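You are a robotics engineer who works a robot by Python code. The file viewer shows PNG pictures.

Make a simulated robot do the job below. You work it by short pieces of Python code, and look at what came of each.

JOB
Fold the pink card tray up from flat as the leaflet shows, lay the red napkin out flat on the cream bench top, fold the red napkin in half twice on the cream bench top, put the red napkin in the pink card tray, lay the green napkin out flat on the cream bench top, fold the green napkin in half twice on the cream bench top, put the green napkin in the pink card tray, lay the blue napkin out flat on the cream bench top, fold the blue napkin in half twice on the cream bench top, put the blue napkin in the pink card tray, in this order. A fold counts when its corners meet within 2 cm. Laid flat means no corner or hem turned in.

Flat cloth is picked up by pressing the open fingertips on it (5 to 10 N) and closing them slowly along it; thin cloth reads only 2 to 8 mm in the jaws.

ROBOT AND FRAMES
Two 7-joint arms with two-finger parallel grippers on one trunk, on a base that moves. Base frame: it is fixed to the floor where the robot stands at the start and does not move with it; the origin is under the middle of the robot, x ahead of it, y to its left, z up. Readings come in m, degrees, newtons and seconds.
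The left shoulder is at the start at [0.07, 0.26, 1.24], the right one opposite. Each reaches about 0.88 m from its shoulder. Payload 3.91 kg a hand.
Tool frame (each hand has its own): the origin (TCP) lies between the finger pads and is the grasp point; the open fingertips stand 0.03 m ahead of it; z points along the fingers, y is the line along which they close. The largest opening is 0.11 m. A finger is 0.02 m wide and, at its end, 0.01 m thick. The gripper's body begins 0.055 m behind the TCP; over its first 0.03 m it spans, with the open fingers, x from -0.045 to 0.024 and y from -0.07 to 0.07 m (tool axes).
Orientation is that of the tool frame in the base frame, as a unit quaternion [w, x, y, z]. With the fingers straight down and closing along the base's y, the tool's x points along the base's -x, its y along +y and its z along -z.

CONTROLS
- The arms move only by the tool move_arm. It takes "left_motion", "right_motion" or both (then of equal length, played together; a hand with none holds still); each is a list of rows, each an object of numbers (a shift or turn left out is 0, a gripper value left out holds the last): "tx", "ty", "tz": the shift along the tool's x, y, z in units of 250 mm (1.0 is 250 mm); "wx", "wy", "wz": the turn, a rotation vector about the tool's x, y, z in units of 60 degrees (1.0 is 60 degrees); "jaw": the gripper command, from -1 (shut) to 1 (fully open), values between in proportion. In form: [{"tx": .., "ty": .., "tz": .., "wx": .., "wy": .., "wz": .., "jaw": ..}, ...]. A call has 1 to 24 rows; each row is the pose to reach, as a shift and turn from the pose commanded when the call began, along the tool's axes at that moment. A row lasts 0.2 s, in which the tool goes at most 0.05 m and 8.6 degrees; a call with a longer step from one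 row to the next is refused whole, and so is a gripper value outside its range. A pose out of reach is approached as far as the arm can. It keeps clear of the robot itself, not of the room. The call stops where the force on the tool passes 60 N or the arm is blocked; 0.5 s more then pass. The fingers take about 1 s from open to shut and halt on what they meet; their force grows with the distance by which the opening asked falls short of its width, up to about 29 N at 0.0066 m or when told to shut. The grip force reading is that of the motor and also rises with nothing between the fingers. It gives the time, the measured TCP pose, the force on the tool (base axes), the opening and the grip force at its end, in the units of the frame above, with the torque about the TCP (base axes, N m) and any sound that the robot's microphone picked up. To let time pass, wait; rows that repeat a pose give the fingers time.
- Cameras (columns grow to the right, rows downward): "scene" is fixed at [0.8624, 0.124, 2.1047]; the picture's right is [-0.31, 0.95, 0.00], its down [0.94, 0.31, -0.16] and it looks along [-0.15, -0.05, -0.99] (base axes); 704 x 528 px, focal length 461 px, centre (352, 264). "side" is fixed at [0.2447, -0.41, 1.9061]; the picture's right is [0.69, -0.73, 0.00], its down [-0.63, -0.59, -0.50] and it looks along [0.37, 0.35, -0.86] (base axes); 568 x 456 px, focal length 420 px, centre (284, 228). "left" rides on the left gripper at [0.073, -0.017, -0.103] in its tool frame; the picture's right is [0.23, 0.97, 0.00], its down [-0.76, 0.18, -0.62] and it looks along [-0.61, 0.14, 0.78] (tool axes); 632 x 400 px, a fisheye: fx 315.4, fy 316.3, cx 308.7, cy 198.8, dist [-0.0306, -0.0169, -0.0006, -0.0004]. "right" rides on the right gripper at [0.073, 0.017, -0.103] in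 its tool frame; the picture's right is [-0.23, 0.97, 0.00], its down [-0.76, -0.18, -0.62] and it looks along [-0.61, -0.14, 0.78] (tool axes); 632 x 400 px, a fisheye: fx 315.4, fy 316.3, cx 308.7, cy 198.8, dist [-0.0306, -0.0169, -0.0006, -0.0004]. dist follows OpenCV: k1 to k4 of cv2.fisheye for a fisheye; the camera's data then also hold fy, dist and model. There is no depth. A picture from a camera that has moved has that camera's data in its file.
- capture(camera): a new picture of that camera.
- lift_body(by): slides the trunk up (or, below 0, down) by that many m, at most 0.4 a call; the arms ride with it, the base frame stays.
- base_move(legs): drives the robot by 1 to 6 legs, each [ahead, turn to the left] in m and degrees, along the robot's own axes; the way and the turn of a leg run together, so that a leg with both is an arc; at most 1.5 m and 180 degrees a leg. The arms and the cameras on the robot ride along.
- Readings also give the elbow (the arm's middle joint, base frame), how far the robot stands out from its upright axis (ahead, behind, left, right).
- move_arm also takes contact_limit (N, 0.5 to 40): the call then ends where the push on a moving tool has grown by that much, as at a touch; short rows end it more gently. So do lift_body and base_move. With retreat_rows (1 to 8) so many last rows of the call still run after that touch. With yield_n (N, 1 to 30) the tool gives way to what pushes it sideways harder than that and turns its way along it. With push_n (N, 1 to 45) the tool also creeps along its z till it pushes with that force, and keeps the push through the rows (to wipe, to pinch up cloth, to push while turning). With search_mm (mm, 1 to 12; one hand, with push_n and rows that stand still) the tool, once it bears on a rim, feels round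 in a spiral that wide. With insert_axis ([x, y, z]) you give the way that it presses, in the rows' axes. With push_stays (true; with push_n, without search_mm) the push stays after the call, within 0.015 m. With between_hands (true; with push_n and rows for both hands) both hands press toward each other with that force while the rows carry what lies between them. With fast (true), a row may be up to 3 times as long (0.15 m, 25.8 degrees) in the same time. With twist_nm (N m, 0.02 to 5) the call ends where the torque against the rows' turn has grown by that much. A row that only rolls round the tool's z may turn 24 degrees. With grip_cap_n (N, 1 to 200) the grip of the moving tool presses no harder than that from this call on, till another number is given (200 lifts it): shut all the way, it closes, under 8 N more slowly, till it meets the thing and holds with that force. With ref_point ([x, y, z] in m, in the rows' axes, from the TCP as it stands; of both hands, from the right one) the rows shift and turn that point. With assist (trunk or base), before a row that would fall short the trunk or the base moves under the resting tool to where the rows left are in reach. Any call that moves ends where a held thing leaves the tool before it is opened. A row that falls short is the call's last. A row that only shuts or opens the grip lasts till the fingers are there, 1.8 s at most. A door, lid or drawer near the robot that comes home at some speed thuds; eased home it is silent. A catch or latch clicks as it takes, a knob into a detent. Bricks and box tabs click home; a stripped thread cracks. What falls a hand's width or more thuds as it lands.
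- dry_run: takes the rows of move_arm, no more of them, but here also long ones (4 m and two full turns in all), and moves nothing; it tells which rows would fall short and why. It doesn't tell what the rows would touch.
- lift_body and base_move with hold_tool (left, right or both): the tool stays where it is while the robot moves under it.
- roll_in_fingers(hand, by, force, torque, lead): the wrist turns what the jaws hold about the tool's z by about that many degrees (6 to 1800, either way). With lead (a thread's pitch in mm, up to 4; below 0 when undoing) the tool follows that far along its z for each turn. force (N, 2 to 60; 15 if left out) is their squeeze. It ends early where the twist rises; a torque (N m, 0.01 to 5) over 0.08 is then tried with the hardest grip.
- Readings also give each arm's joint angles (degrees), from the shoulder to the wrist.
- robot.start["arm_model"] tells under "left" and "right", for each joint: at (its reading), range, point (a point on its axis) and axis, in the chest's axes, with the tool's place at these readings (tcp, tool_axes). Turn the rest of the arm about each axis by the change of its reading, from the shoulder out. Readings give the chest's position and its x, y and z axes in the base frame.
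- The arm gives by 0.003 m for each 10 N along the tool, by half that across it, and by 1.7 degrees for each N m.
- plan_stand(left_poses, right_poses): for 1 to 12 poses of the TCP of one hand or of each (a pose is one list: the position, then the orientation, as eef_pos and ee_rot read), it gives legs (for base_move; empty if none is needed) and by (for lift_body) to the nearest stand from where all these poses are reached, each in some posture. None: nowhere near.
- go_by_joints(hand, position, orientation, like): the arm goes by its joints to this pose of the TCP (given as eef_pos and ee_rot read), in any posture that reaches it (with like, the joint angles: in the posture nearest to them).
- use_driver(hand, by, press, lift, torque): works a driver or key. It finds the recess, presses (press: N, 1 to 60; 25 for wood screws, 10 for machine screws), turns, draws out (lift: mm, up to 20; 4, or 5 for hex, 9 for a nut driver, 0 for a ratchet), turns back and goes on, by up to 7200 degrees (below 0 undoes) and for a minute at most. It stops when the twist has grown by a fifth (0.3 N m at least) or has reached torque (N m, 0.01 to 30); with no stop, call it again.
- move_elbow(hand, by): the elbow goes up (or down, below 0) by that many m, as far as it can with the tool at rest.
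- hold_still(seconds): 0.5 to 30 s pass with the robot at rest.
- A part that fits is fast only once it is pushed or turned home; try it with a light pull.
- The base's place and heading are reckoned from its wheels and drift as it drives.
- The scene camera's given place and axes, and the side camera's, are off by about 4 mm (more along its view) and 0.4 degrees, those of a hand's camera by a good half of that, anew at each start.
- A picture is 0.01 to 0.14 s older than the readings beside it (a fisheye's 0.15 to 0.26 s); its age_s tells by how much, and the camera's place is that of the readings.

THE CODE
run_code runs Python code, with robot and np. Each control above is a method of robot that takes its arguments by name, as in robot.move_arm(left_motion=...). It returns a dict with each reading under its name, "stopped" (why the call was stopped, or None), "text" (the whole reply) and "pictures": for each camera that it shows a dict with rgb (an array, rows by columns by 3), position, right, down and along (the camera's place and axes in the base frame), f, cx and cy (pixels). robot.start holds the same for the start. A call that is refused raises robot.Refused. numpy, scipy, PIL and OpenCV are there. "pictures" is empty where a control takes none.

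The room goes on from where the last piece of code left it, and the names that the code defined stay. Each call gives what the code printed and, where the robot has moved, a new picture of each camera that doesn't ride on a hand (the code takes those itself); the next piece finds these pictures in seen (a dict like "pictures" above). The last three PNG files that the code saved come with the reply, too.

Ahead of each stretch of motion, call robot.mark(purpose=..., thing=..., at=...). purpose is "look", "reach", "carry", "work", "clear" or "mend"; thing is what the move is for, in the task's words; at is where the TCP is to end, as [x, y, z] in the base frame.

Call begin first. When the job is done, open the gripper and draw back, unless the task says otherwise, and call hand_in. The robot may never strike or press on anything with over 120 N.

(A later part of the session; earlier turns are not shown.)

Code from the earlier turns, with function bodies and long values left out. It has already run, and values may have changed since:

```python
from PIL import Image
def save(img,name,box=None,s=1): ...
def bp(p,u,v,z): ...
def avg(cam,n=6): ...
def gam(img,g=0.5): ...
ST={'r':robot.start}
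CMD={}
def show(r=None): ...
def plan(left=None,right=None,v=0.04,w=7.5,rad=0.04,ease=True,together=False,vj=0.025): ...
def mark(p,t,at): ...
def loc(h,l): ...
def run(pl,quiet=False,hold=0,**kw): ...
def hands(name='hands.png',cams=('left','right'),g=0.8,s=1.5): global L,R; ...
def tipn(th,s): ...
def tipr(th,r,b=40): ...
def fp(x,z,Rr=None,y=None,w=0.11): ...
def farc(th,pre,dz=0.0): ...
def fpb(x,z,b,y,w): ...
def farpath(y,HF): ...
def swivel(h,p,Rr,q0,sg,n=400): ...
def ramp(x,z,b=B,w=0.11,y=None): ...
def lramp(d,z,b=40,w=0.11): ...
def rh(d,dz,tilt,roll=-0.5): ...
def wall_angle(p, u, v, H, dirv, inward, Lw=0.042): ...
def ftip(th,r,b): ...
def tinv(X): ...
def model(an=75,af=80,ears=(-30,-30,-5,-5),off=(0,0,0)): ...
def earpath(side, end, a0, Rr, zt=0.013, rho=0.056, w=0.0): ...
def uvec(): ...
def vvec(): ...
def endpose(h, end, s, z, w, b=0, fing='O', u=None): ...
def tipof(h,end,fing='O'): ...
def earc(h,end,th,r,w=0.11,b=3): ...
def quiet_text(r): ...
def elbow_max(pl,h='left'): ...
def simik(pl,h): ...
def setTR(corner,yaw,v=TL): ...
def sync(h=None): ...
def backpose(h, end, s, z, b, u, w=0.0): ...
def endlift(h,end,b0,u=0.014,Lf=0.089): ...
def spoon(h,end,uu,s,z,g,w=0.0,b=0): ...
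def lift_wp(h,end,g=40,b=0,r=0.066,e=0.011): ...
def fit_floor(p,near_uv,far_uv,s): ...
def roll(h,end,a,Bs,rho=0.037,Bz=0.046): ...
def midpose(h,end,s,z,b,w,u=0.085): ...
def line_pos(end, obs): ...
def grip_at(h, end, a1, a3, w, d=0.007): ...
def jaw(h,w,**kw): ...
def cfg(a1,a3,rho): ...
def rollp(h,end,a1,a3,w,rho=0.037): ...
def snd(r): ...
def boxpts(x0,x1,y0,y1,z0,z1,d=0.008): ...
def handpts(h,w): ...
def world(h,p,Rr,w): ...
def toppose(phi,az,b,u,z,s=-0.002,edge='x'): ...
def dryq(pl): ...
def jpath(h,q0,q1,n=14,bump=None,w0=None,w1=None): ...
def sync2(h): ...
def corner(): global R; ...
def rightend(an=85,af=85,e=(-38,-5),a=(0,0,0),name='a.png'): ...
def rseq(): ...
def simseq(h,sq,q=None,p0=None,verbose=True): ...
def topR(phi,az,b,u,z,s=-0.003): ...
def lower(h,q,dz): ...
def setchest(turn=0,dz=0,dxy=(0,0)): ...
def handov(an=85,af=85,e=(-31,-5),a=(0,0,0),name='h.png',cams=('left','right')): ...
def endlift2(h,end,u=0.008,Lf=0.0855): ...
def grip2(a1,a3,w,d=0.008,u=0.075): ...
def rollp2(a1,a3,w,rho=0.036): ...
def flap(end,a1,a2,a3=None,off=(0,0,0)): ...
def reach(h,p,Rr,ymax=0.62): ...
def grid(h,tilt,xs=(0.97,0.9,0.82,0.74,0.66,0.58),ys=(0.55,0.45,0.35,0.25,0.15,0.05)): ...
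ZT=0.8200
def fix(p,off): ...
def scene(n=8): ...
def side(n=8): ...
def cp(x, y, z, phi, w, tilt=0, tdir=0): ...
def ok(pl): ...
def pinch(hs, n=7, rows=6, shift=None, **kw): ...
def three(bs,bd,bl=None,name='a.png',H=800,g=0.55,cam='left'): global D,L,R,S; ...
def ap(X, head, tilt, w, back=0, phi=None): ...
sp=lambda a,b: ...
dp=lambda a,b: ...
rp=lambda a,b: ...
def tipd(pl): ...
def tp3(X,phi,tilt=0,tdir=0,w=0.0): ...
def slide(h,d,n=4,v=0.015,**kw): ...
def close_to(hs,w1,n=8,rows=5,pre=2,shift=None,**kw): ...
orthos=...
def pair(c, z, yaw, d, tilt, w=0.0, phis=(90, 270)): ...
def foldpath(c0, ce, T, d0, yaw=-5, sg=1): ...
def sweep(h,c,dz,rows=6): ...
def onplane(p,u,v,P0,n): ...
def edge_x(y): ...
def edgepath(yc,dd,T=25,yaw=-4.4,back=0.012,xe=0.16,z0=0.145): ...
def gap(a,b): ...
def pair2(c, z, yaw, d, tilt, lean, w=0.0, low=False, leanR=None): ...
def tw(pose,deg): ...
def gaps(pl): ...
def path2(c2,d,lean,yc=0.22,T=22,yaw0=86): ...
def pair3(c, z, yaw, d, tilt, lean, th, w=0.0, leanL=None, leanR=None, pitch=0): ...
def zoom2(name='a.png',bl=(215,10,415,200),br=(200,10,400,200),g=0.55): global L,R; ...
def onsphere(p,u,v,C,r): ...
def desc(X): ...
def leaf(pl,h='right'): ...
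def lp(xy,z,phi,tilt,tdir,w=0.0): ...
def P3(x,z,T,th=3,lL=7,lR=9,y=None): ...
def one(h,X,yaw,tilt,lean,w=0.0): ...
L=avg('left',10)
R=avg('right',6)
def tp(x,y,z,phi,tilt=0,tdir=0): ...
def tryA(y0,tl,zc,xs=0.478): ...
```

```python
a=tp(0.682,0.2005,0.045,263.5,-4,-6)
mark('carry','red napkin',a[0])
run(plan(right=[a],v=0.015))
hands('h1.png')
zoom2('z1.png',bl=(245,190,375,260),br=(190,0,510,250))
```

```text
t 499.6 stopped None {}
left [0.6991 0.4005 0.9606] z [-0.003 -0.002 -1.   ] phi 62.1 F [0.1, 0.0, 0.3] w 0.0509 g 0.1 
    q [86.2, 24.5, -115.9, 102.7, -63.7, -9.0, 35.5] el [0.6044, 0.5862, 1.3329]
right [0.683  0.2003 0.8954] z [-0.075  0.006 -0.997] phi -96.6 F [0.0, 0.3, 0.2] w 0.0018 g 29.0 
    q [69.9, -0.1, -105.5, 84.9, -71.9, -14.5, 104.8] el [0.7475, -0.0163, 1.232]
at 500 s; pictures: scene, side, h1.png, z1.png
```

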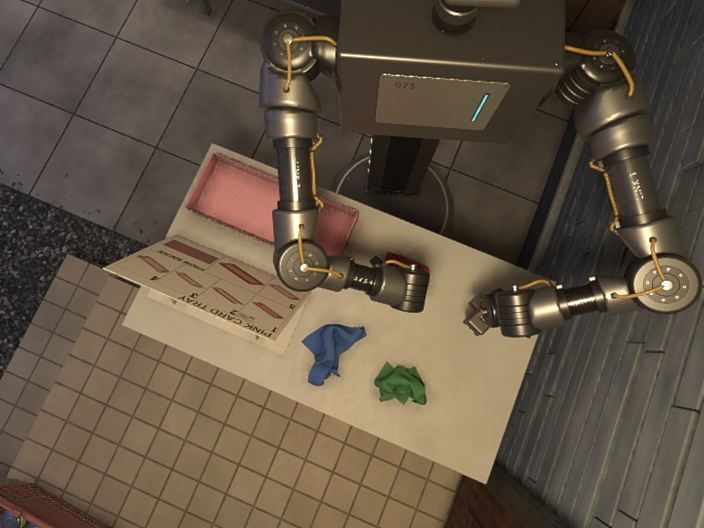

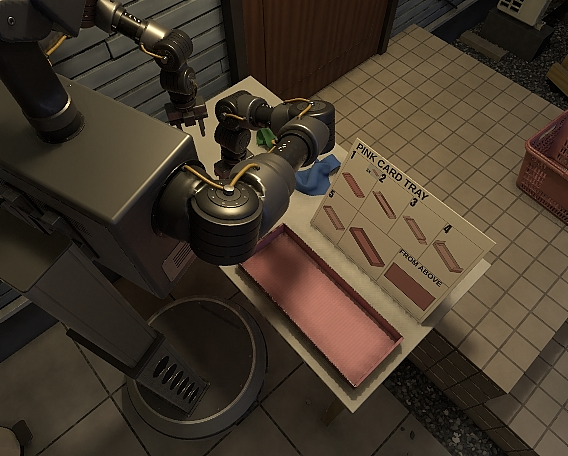

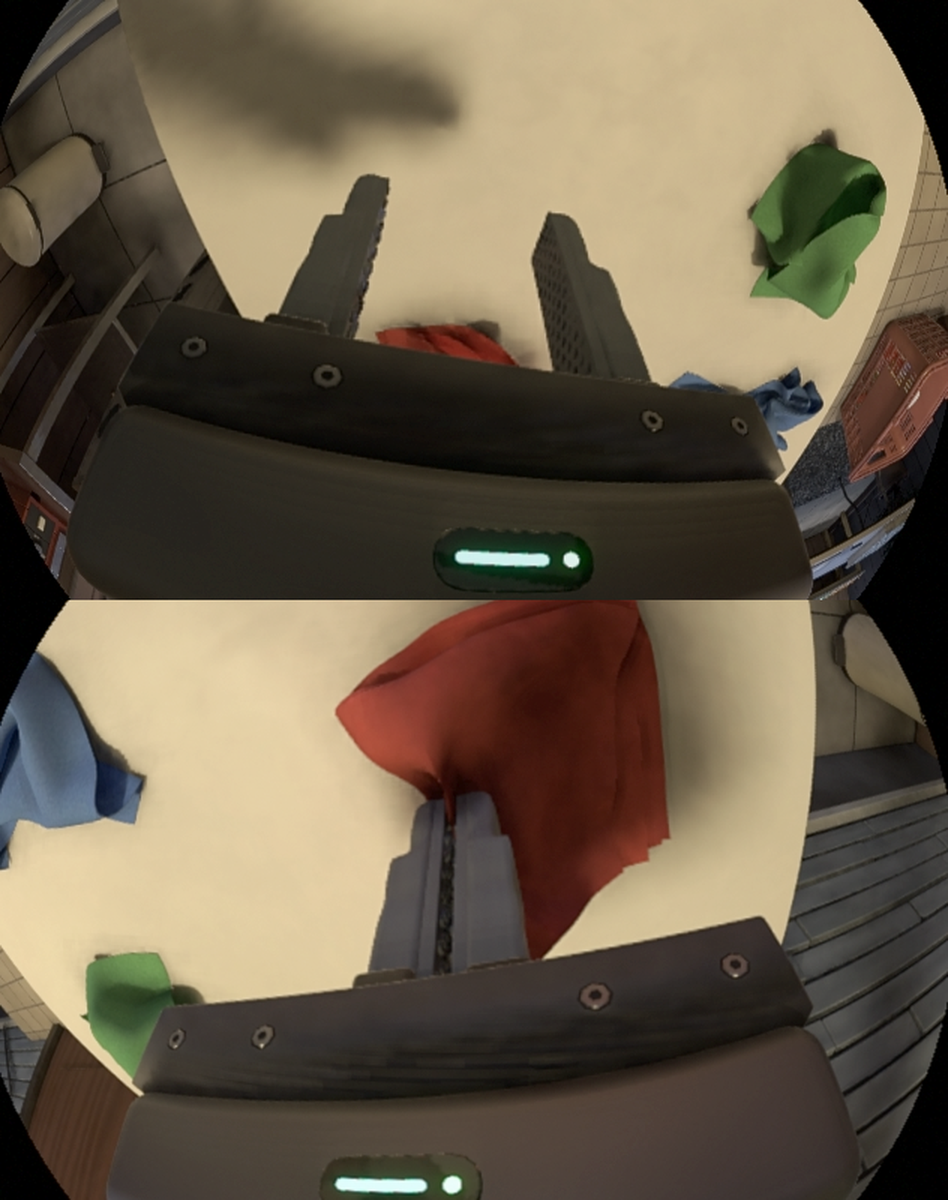

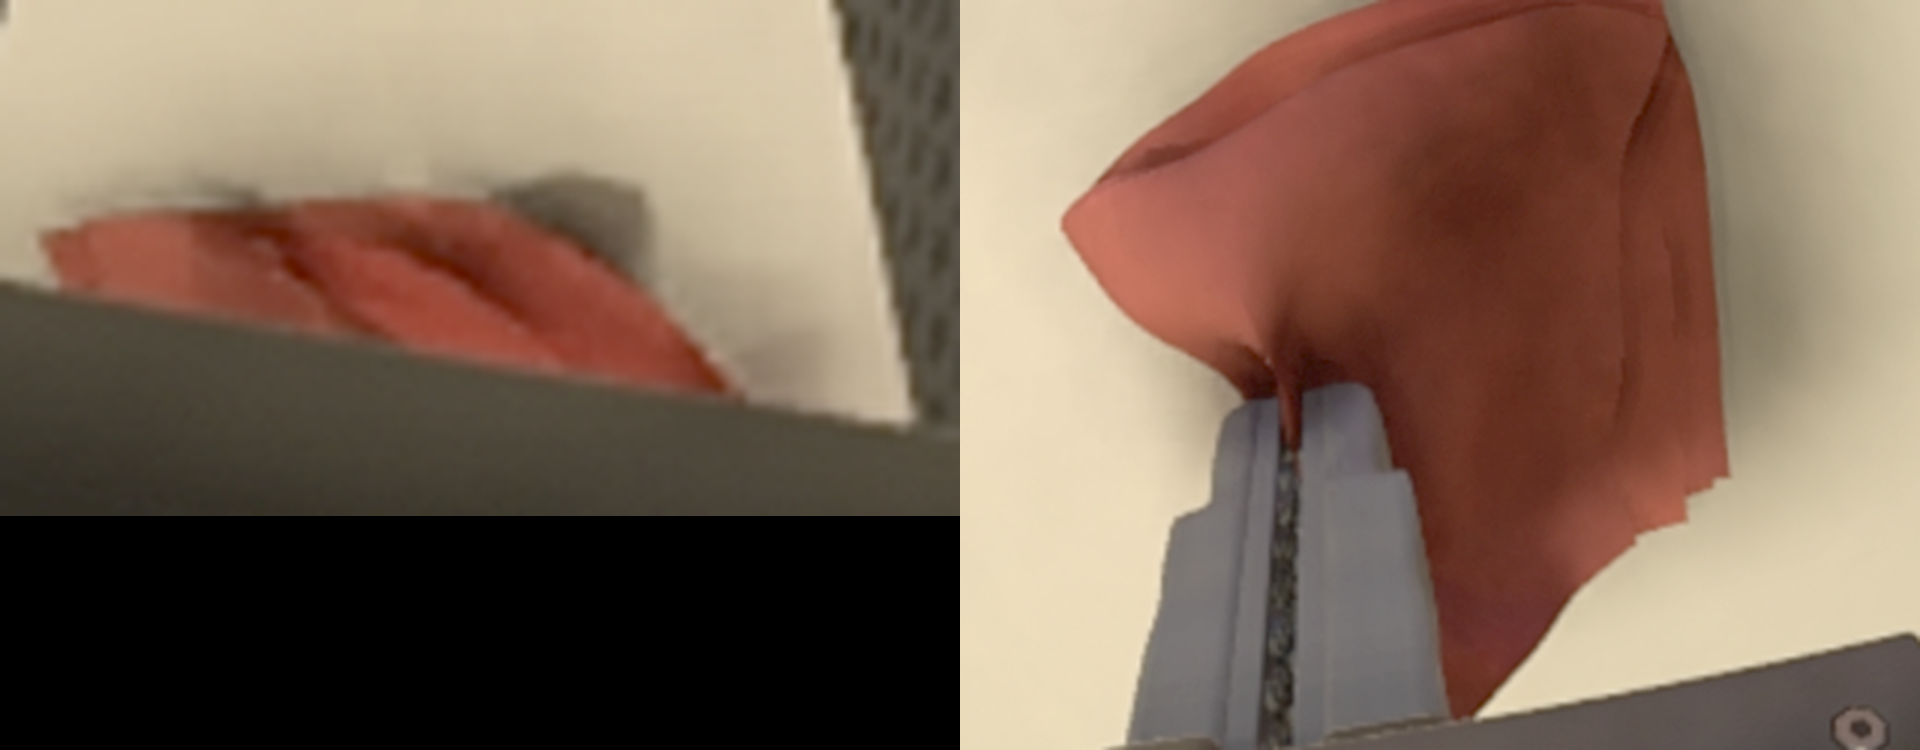

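```python
for nm,(u_,v_),z in (('A',(415.7,181),0.010),('B',(432,173.3),0.007),('3',(441,162.3),0.004),('4',(446,158.3),0.002)):
    print(nm,bp(R,u_,v_,ZT+z))
print(bp(L,245+40/7.38,190+235/7.38,ZT+0.002))
R=avg('right',6)
Image.fromarray(gam(R['rgb'],0.55)).crop((340,0,470,240)).resize((780,1440),Image.LANCZOS).save('z1.png')
S=scene(6);save(gam(S['rgb'],0.6),'z0.png',(365,235,445,325),12)
```

```text
A [0.6239 0.2704 0.83  ]
B [0.6099 0.2709 0.827 ]
3 [0.6008 0.2664 0.824 ]
4 [0.5956 0.266  0.822 ]
[0.6029 0.2708 0.822 ]
at 500 s; pictures: z1.png, z0.png
```

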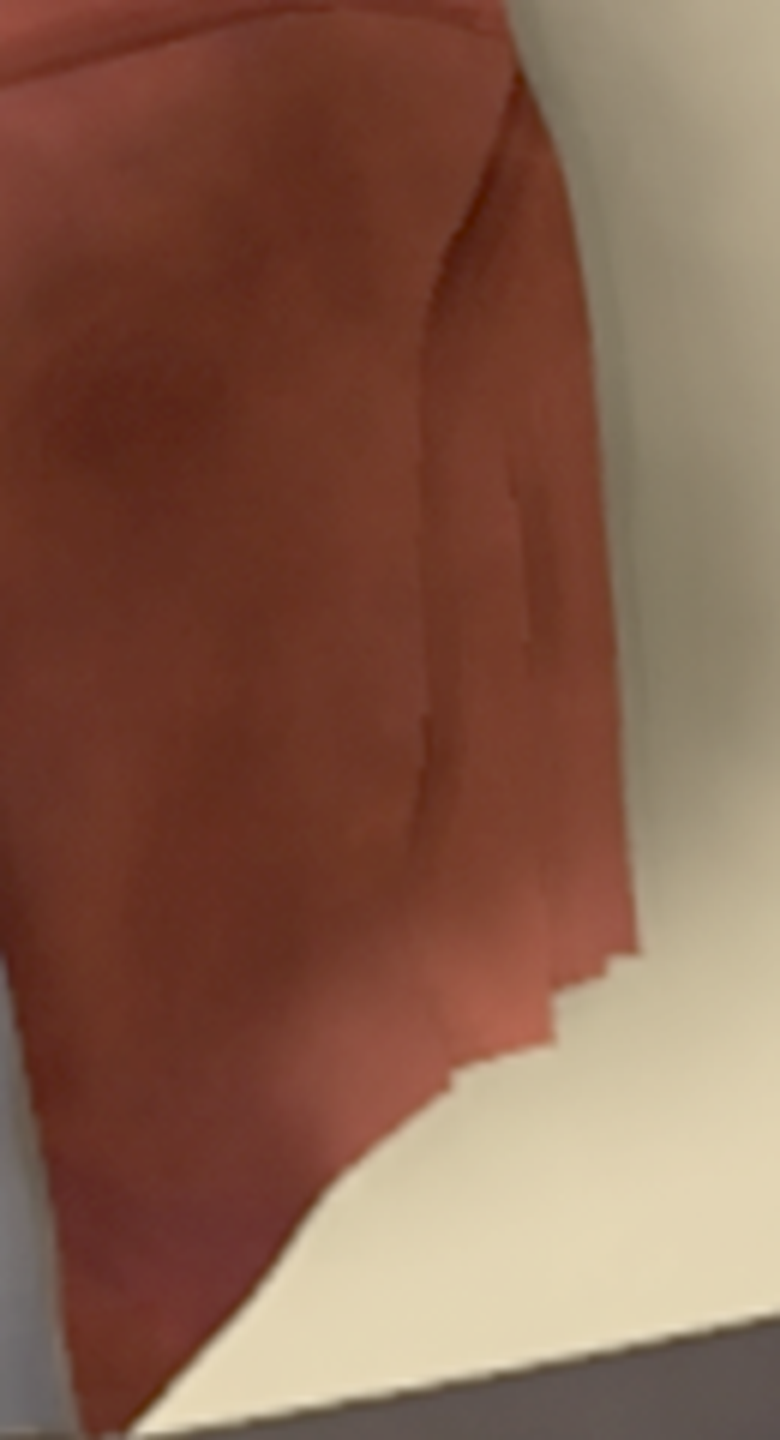

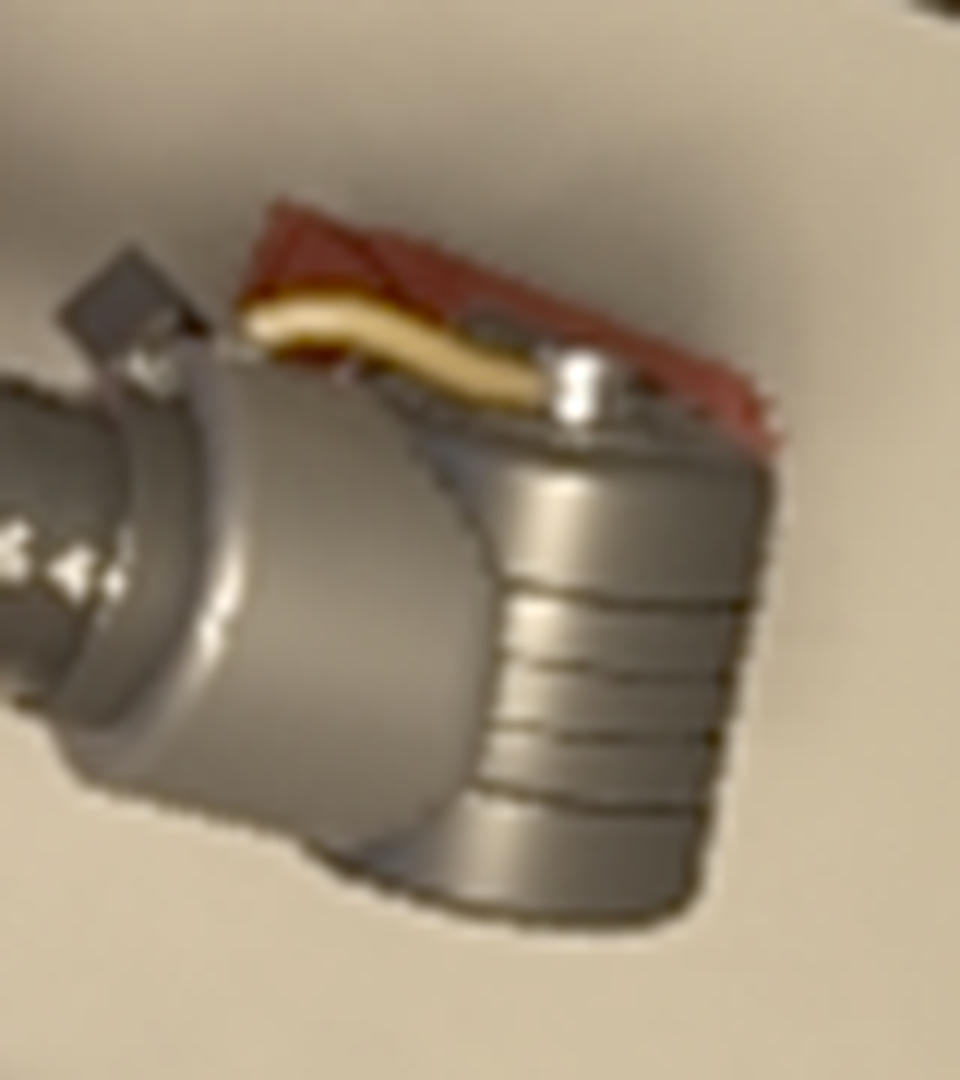

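```python
a=tp(0.692,0.1995,0.028,263.5,-2,-6);b=tp(0.698,0.1985,0.007,263.5)
mark('mend','red napkin',b[0])
run(plan(right=[a,b],v=0.014),quiet=True)
R1=avg('right',2)
close_to('right',0.046,n=6,rows=6,pre=3,grip_cap_n=200)
show()
hands('h1.png')
save(gam(R1['rgb'],0.7),'z0.png',None,2)
```

```text
t 508.8 stopped None {}
left [0.699  0.4016 0.9605] z [-0.003 -0.002 -1.   ] phi 62.1 F [-0.8, -0.5, 0.3] w 0.0509 g 0.0 
    q [86.2, 24.5, -116.0, 102.7, -63.7, -9.0, 35.5] el [0.6044, 0.5862, 1.3329]
right [0.6982 0.1987 0.8524] z [-0.007 -0.001 -1.   ] phi -96.6 F [2.4, 0.2, 5.8] w 0.0453 g 0.1 
    q [66.4, -1.3, -108.8, 78.0, -67.4, -19.0, 99.5] el [0.7373, -0.0138, 1.2091]
at 509 s; pictures: scene, side, h1.png, z0.png
```

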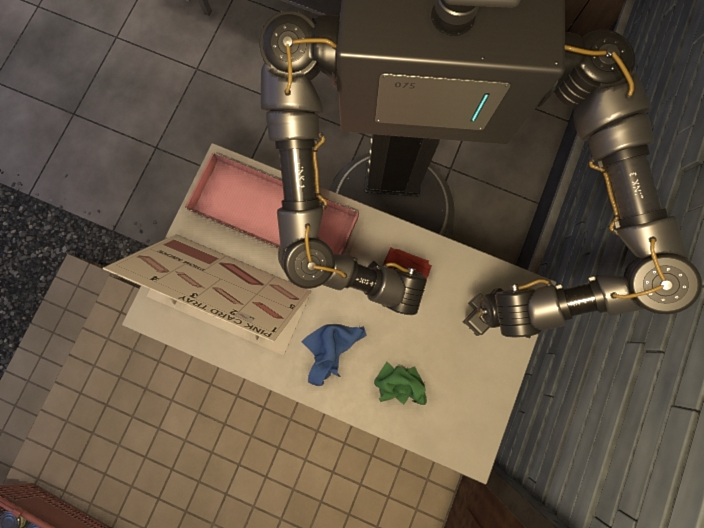

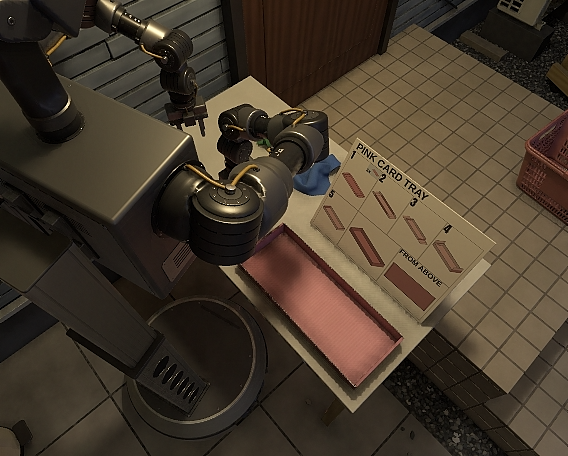

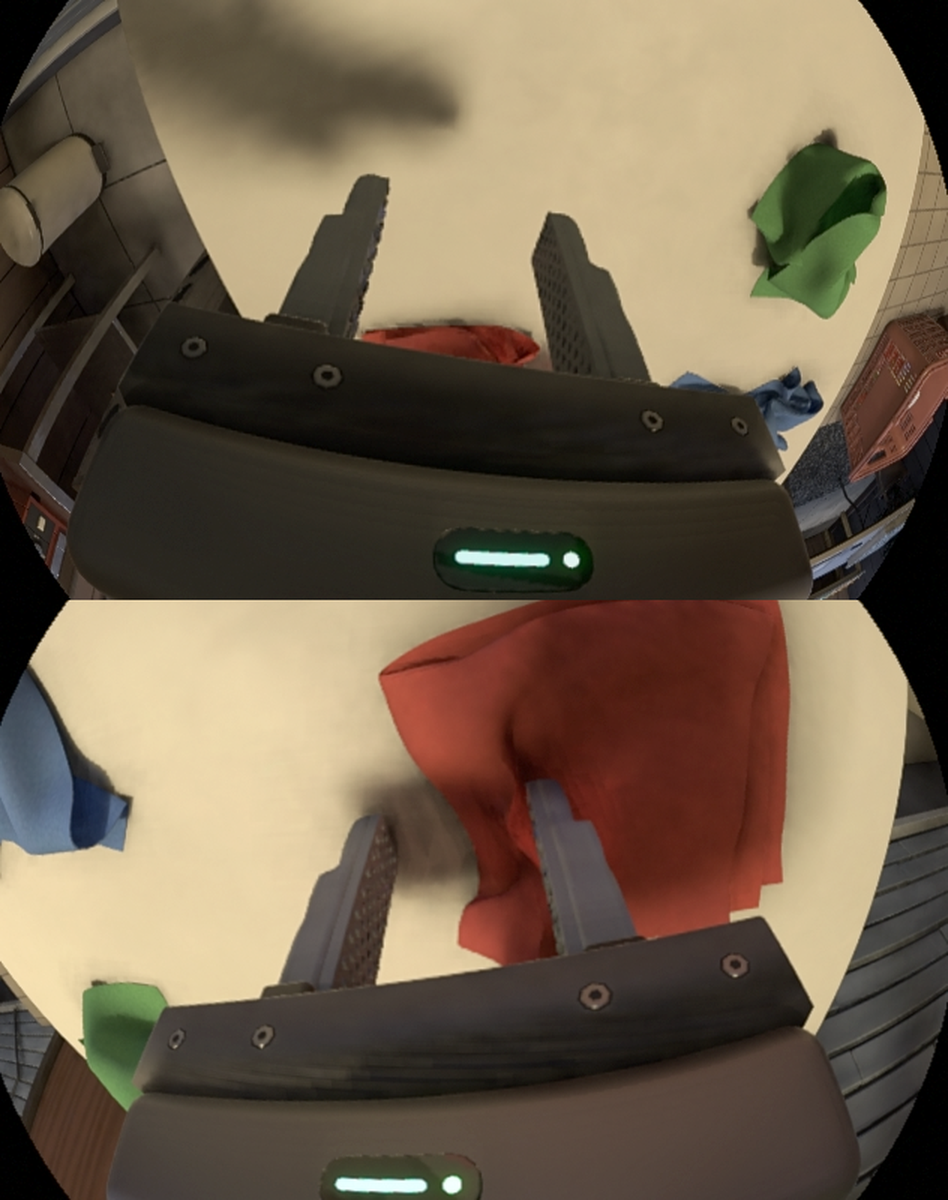

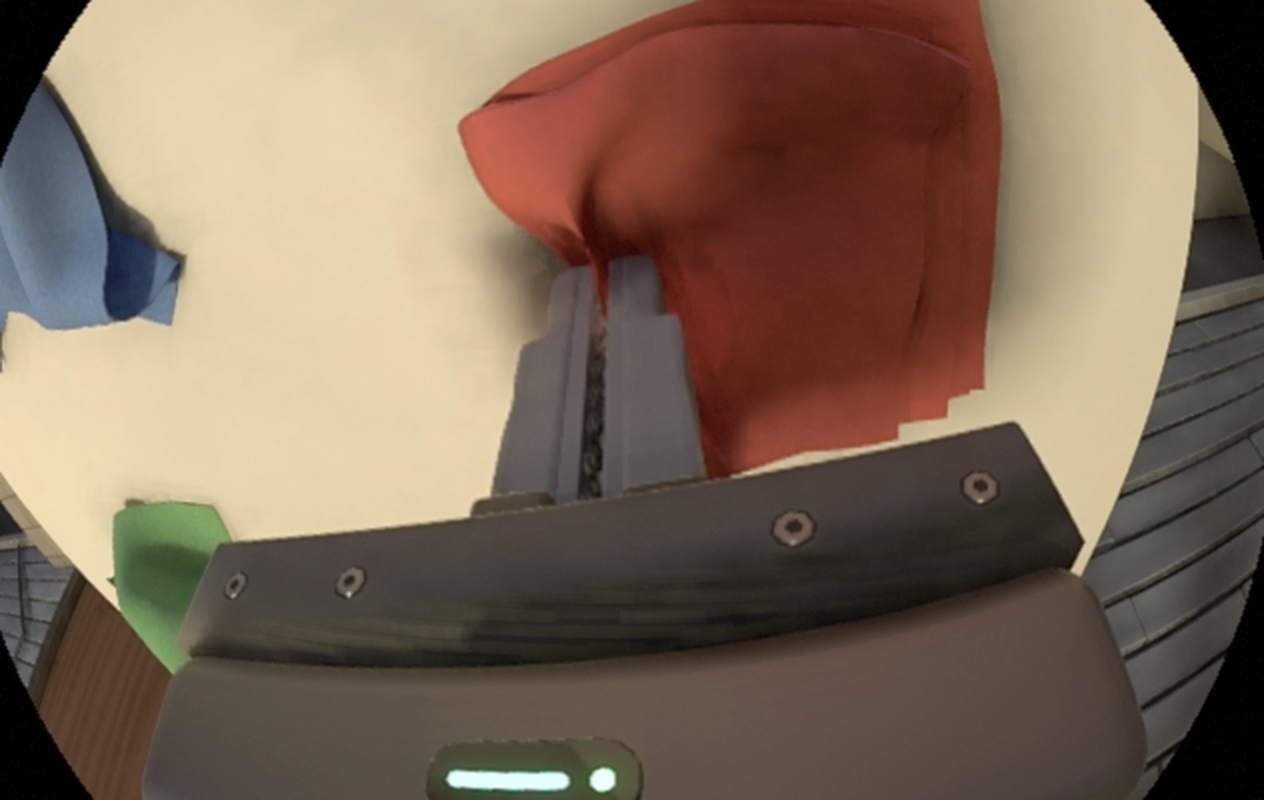

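```python
R0=avg('right',4)
p,Rr,w=CMD['right']
a=cp(0.70,0.19,0.055,263.5,0.05)
mark('mend','red napkin',a[0])
run(plan(right=[(p+[0,0,0.02],Rr,w),a],v=0.025))
R=avg('right',6);L=avg('left',4)
Image.fromarray(gam(R['rgb'],0.55)).crop((250,0,530,220)).resize((1680,1320),Image.LANCZOS).save('z1.png')
orthos('o1.png',0.55,0.77,0.09,0.31,2900,0.006)
save(gam(L['rgb'],0.55),'z0.png',(230,190,380,260),10)
```

```text
t 510.1 stopped None {}
left [0.6989 0.4019 0.9603] z [-0.003 -0.002 -1.   ] phi 62.1 F [0.0, -0.8, -0.2] w 0.0509 g 0.1 
    q [86.1, 24.5, -116.0, 102.6, -63.6, -9.1, 35.4] el [0.6044, 0.5862, 1.3329]
right [0.6996 0.1893 0.9045] z [-0.004  0.002 -1.   ] phi -96.5 F [-0.6, 0.5, 0.2] w 0.0505 g 0.0 
    q [73.0, 0.7, -108.7, 88.4, -70.6, -16.2, 107.7] el [0.757, -0.0214, 1.2533]
at 510 s; pictures: scene, side, z1.png, o1.png, z0.png
```

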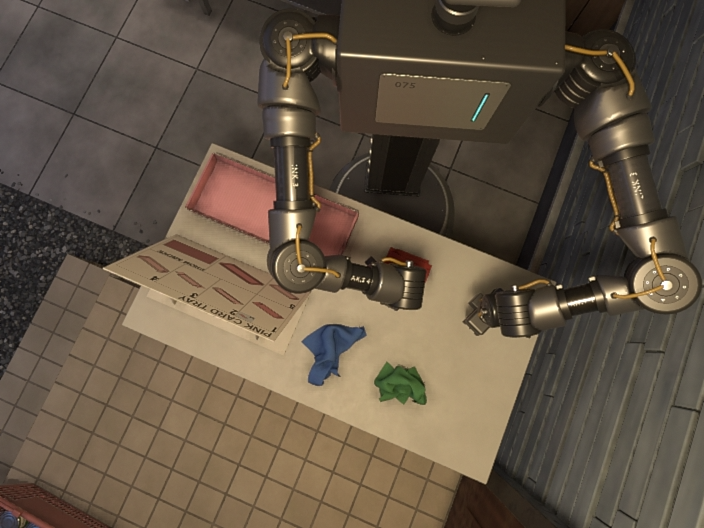

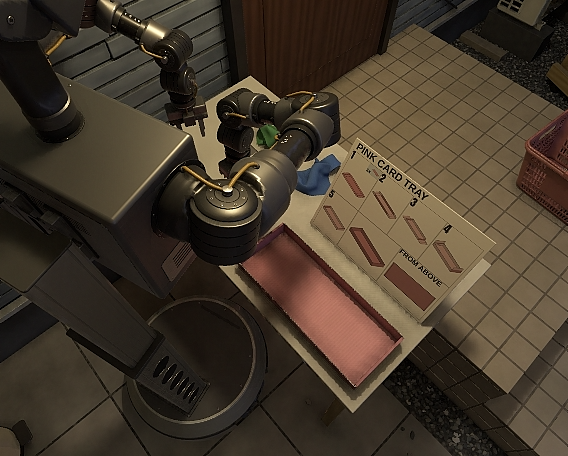

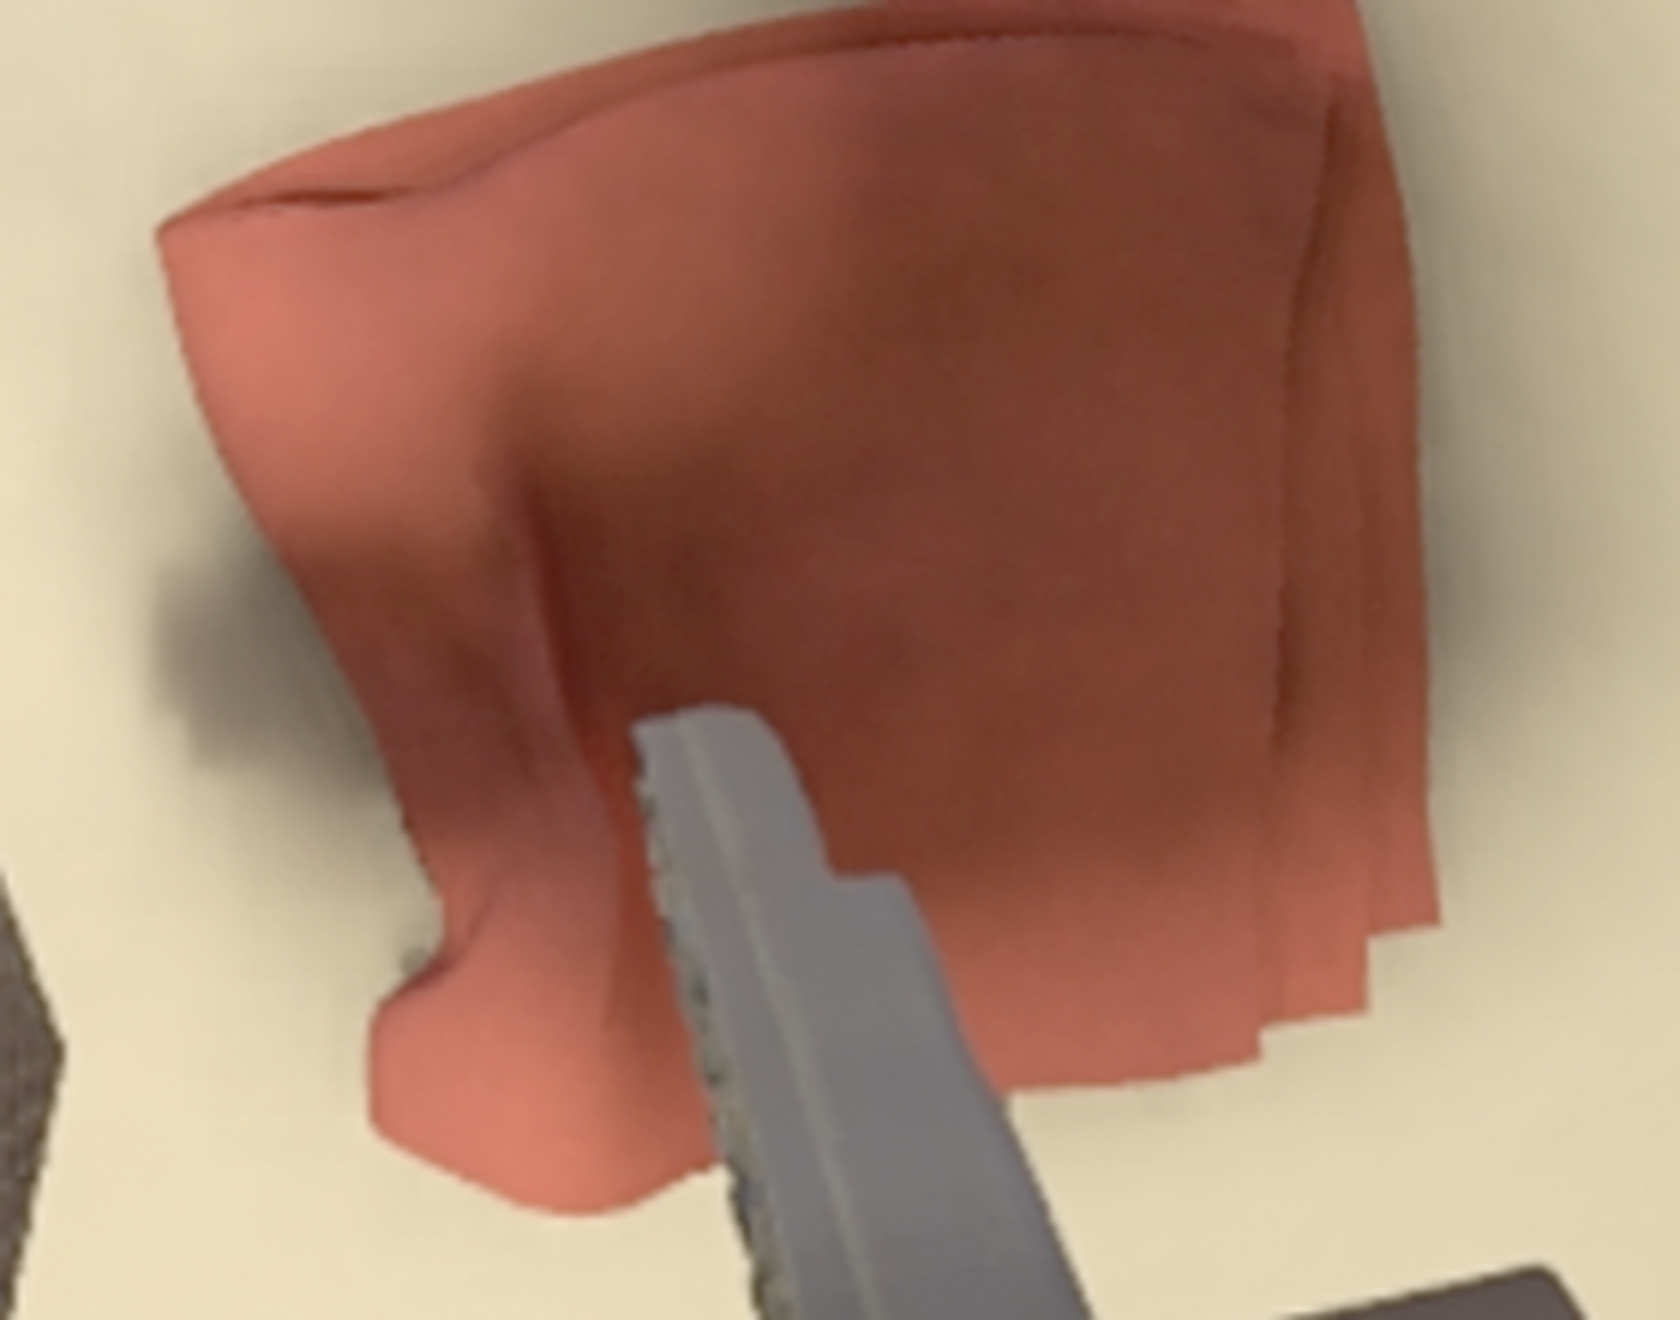

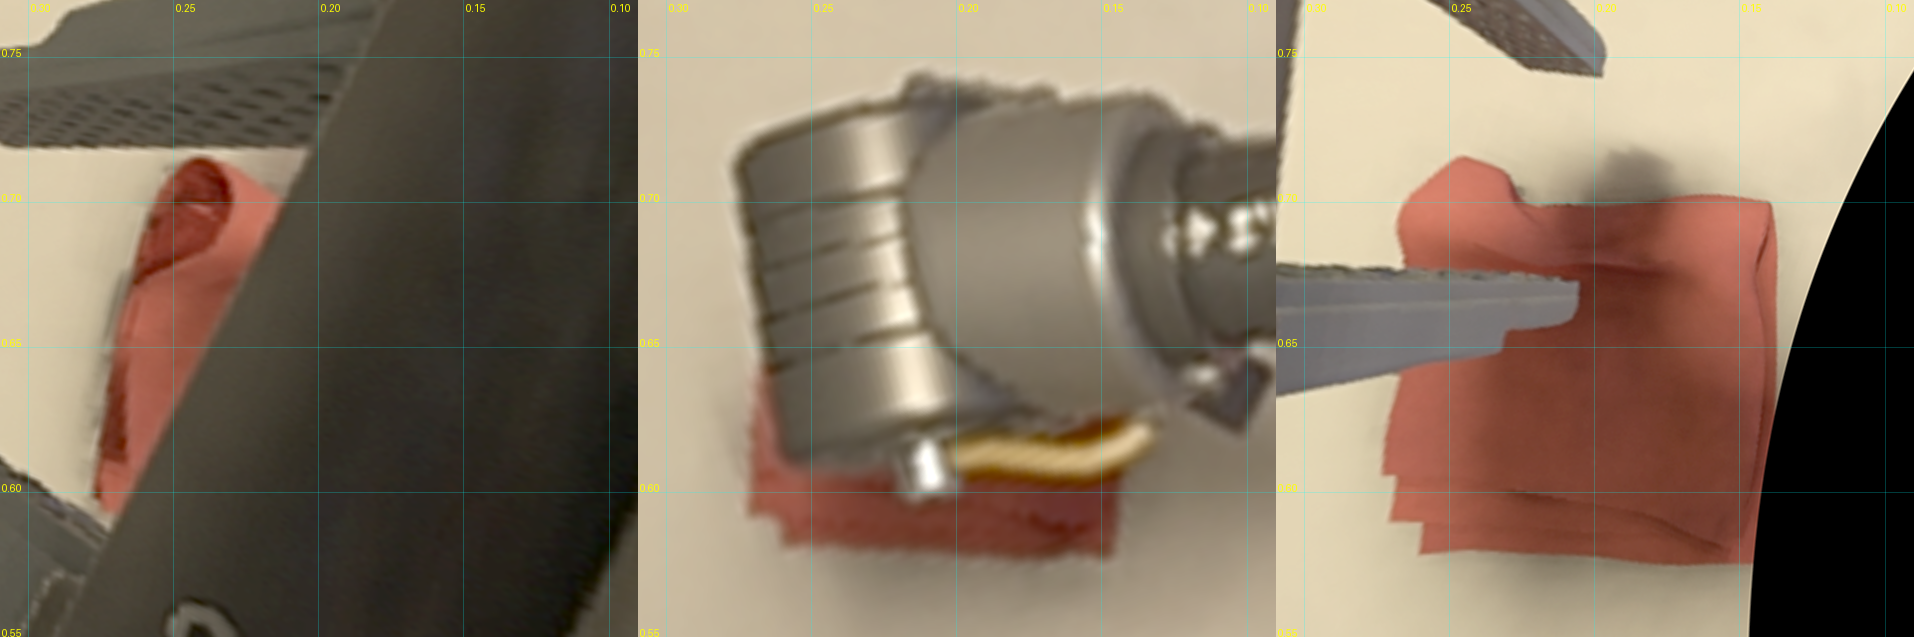

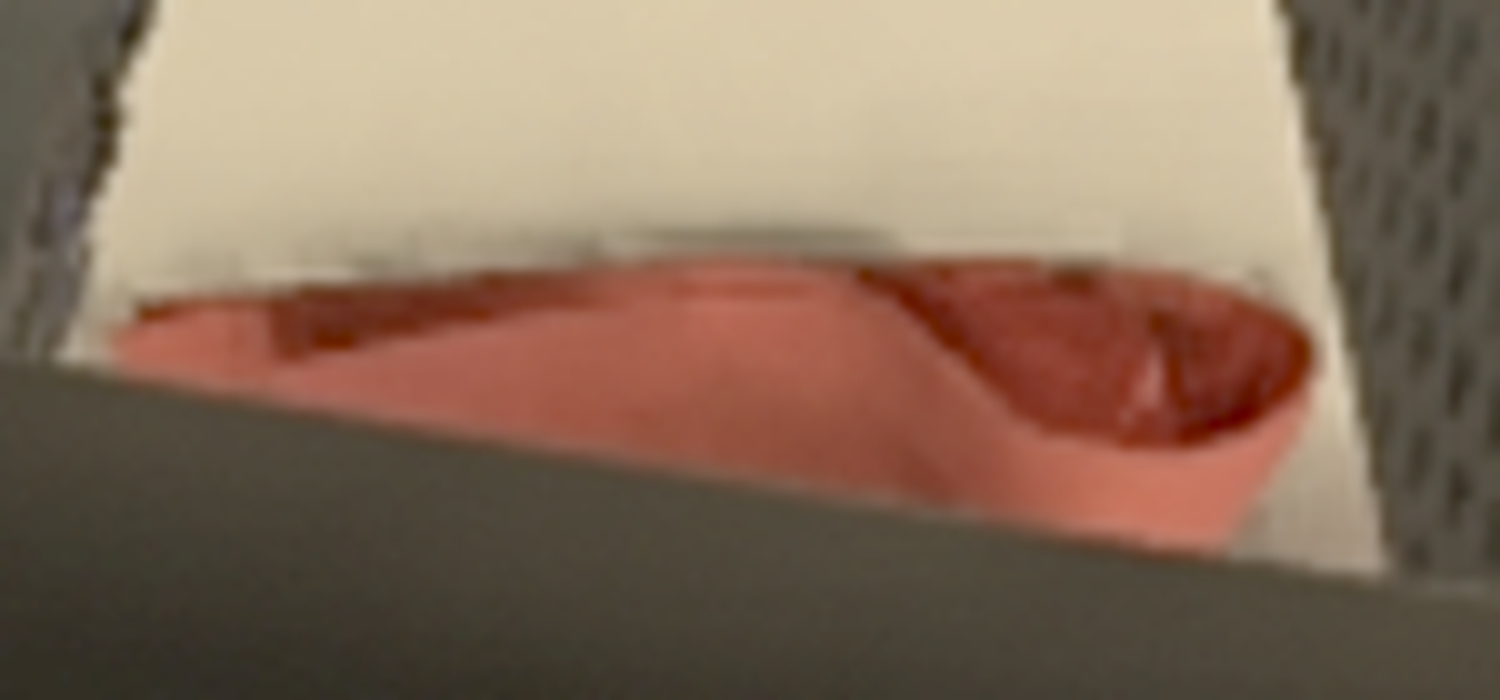

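```python
a=cp(0.645,0.228,0.035,345,0.044);b=cp(0.634,0.23,0.008,356,0.044)
pl=plan(right=[a,b],v=0.03);print(ok(pl),min(gap(CMD['left'],x) for x in pl['right']))
mark('mend','red napkin',b[0])
run(pl,quiet=True)
slide('right',[-0.020,-0.006,0],n=4,v=0.006)
show()
hands('h1.png')
orthos('o1.png',0.55,0.77,0.09,0.31,2900,0.006)
```

```text
True 0.06365836261360822
t 515.0 stopped None {}
left [0.699  0.4018 0.9605] z [-0.003 -0.002 -1.   ] phi 62.1 F [0.0, 0.1, -0.2] w 0.0509 g 0.1 
    q [86.2, 24.5, -116.0, 102.7, -63.7, -9.0, 35.5] el [0.6044, 0.5862, 1.3329]
right [0.6134 0.223  0.8533] z [ 0.002  0.002 -1.   ] phi -3.8 F [1.6, 0.6, 2.9] w 0.0435 g 0.1 
    q [70.2, -11.5, -121.6, 86.9, -61.6, -17.9, 26.7] el [0.7174, 0.0446, 1.232]
at 515 s; pictures: scene, side, h1.png, o1.png
```

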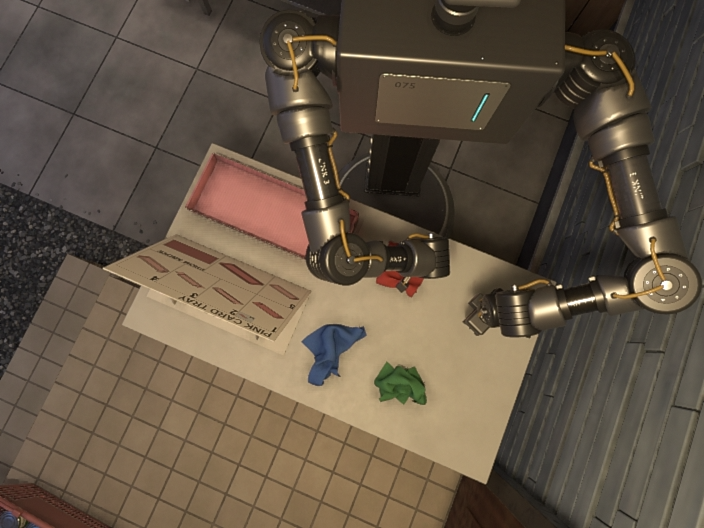

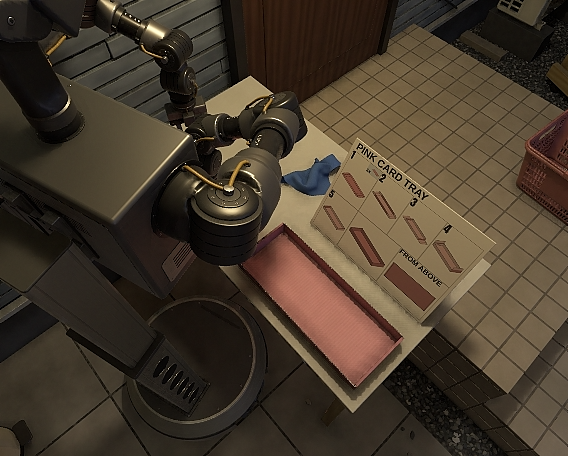

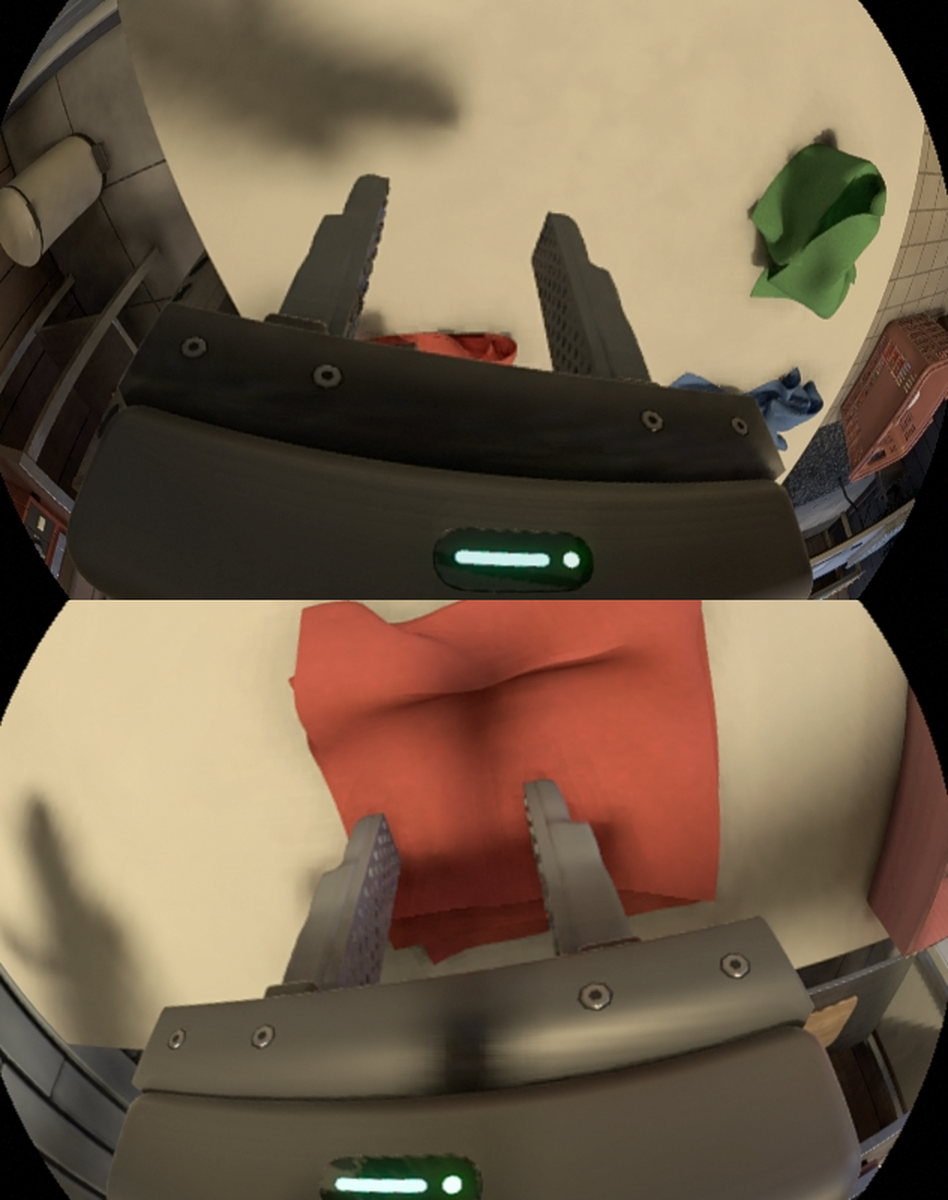

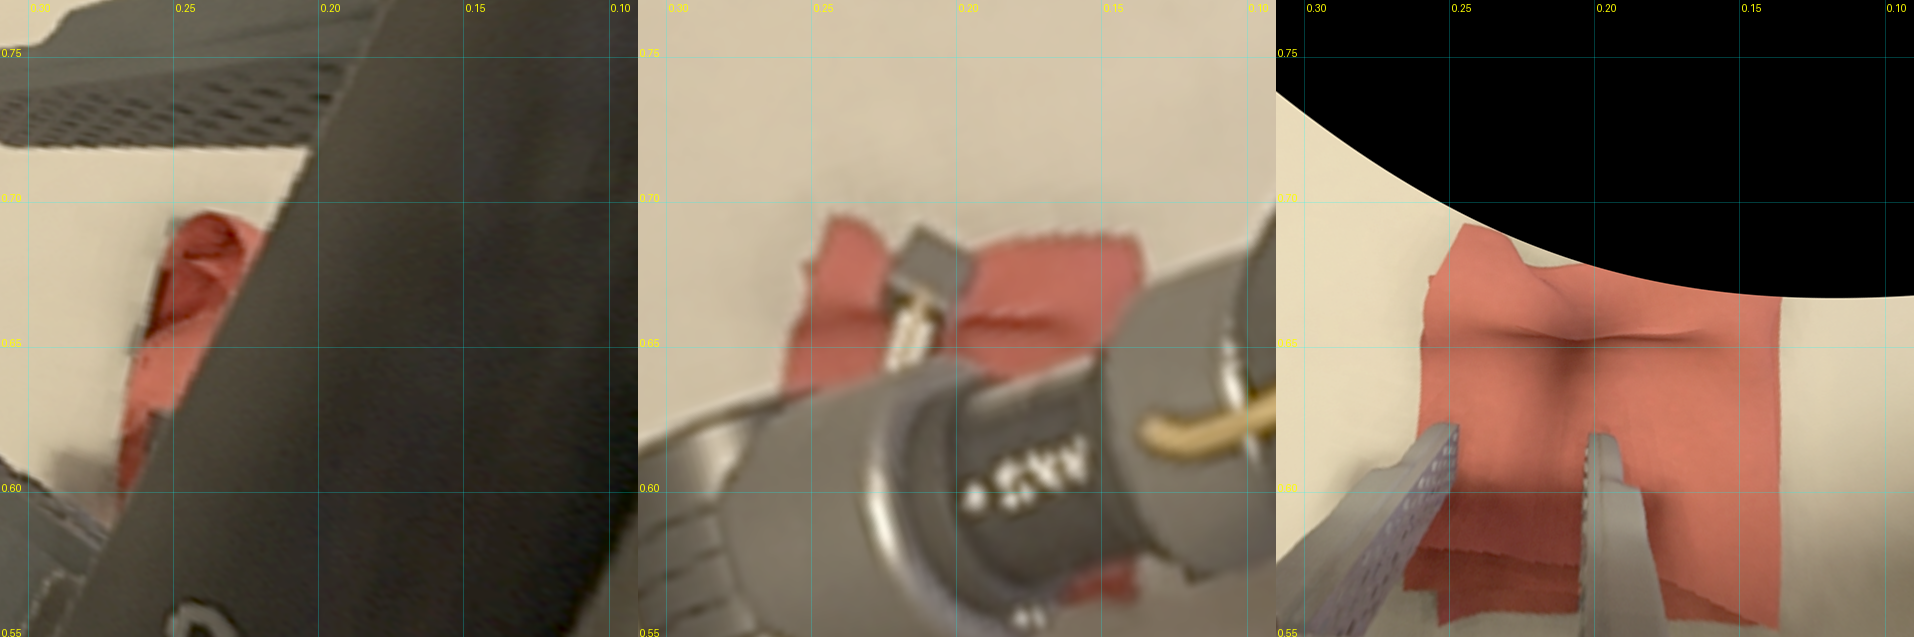

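```python
p,Rr,w=CMD['right']
a=cp(0.580,0.243,0.035,288,0.03)
pl=plan(right=[(p+[0,0,0.022],Rr,w),a],v=0.03);print(ok(pl),min(gap(CMD['left'],x) for x in pl['right']))
R0=avg('right',3)
mark('mend','red napkin',a[0])
run(pl)
hands('h1.png')
orthos('o1.png',0.52,0.72,0.11,0.31,3200,0.005)
```

```text
True 0.08150443167008366
t 518.1 stopped None {}
left [0.699  0.4019 0.9605] z [-0.003 -0.002 -1.   ] phi 62.1 F [0.0, 0.1, 0.1] w 0.0509 g 0.2 
    q [86.1, 24.5, -116.0, 102.6, -63.6, -9.1, 35.4] el [0.6026, 0.5868, 1.3306]
right [0.5799 0.2443 0.8846] z [-0.006 -0.001 -1.   ] phi -72.3 F [0.1, -0.5, 0.4] w 0.0305 g 0.0 
    q [67.7, -13.6, -112.9, 89.5, -72.3, -21.3, 99.7] el [0.7072, 0.0574, 1.223]
at 518 s; pictures: scene, side, h1.png, o1.png
```

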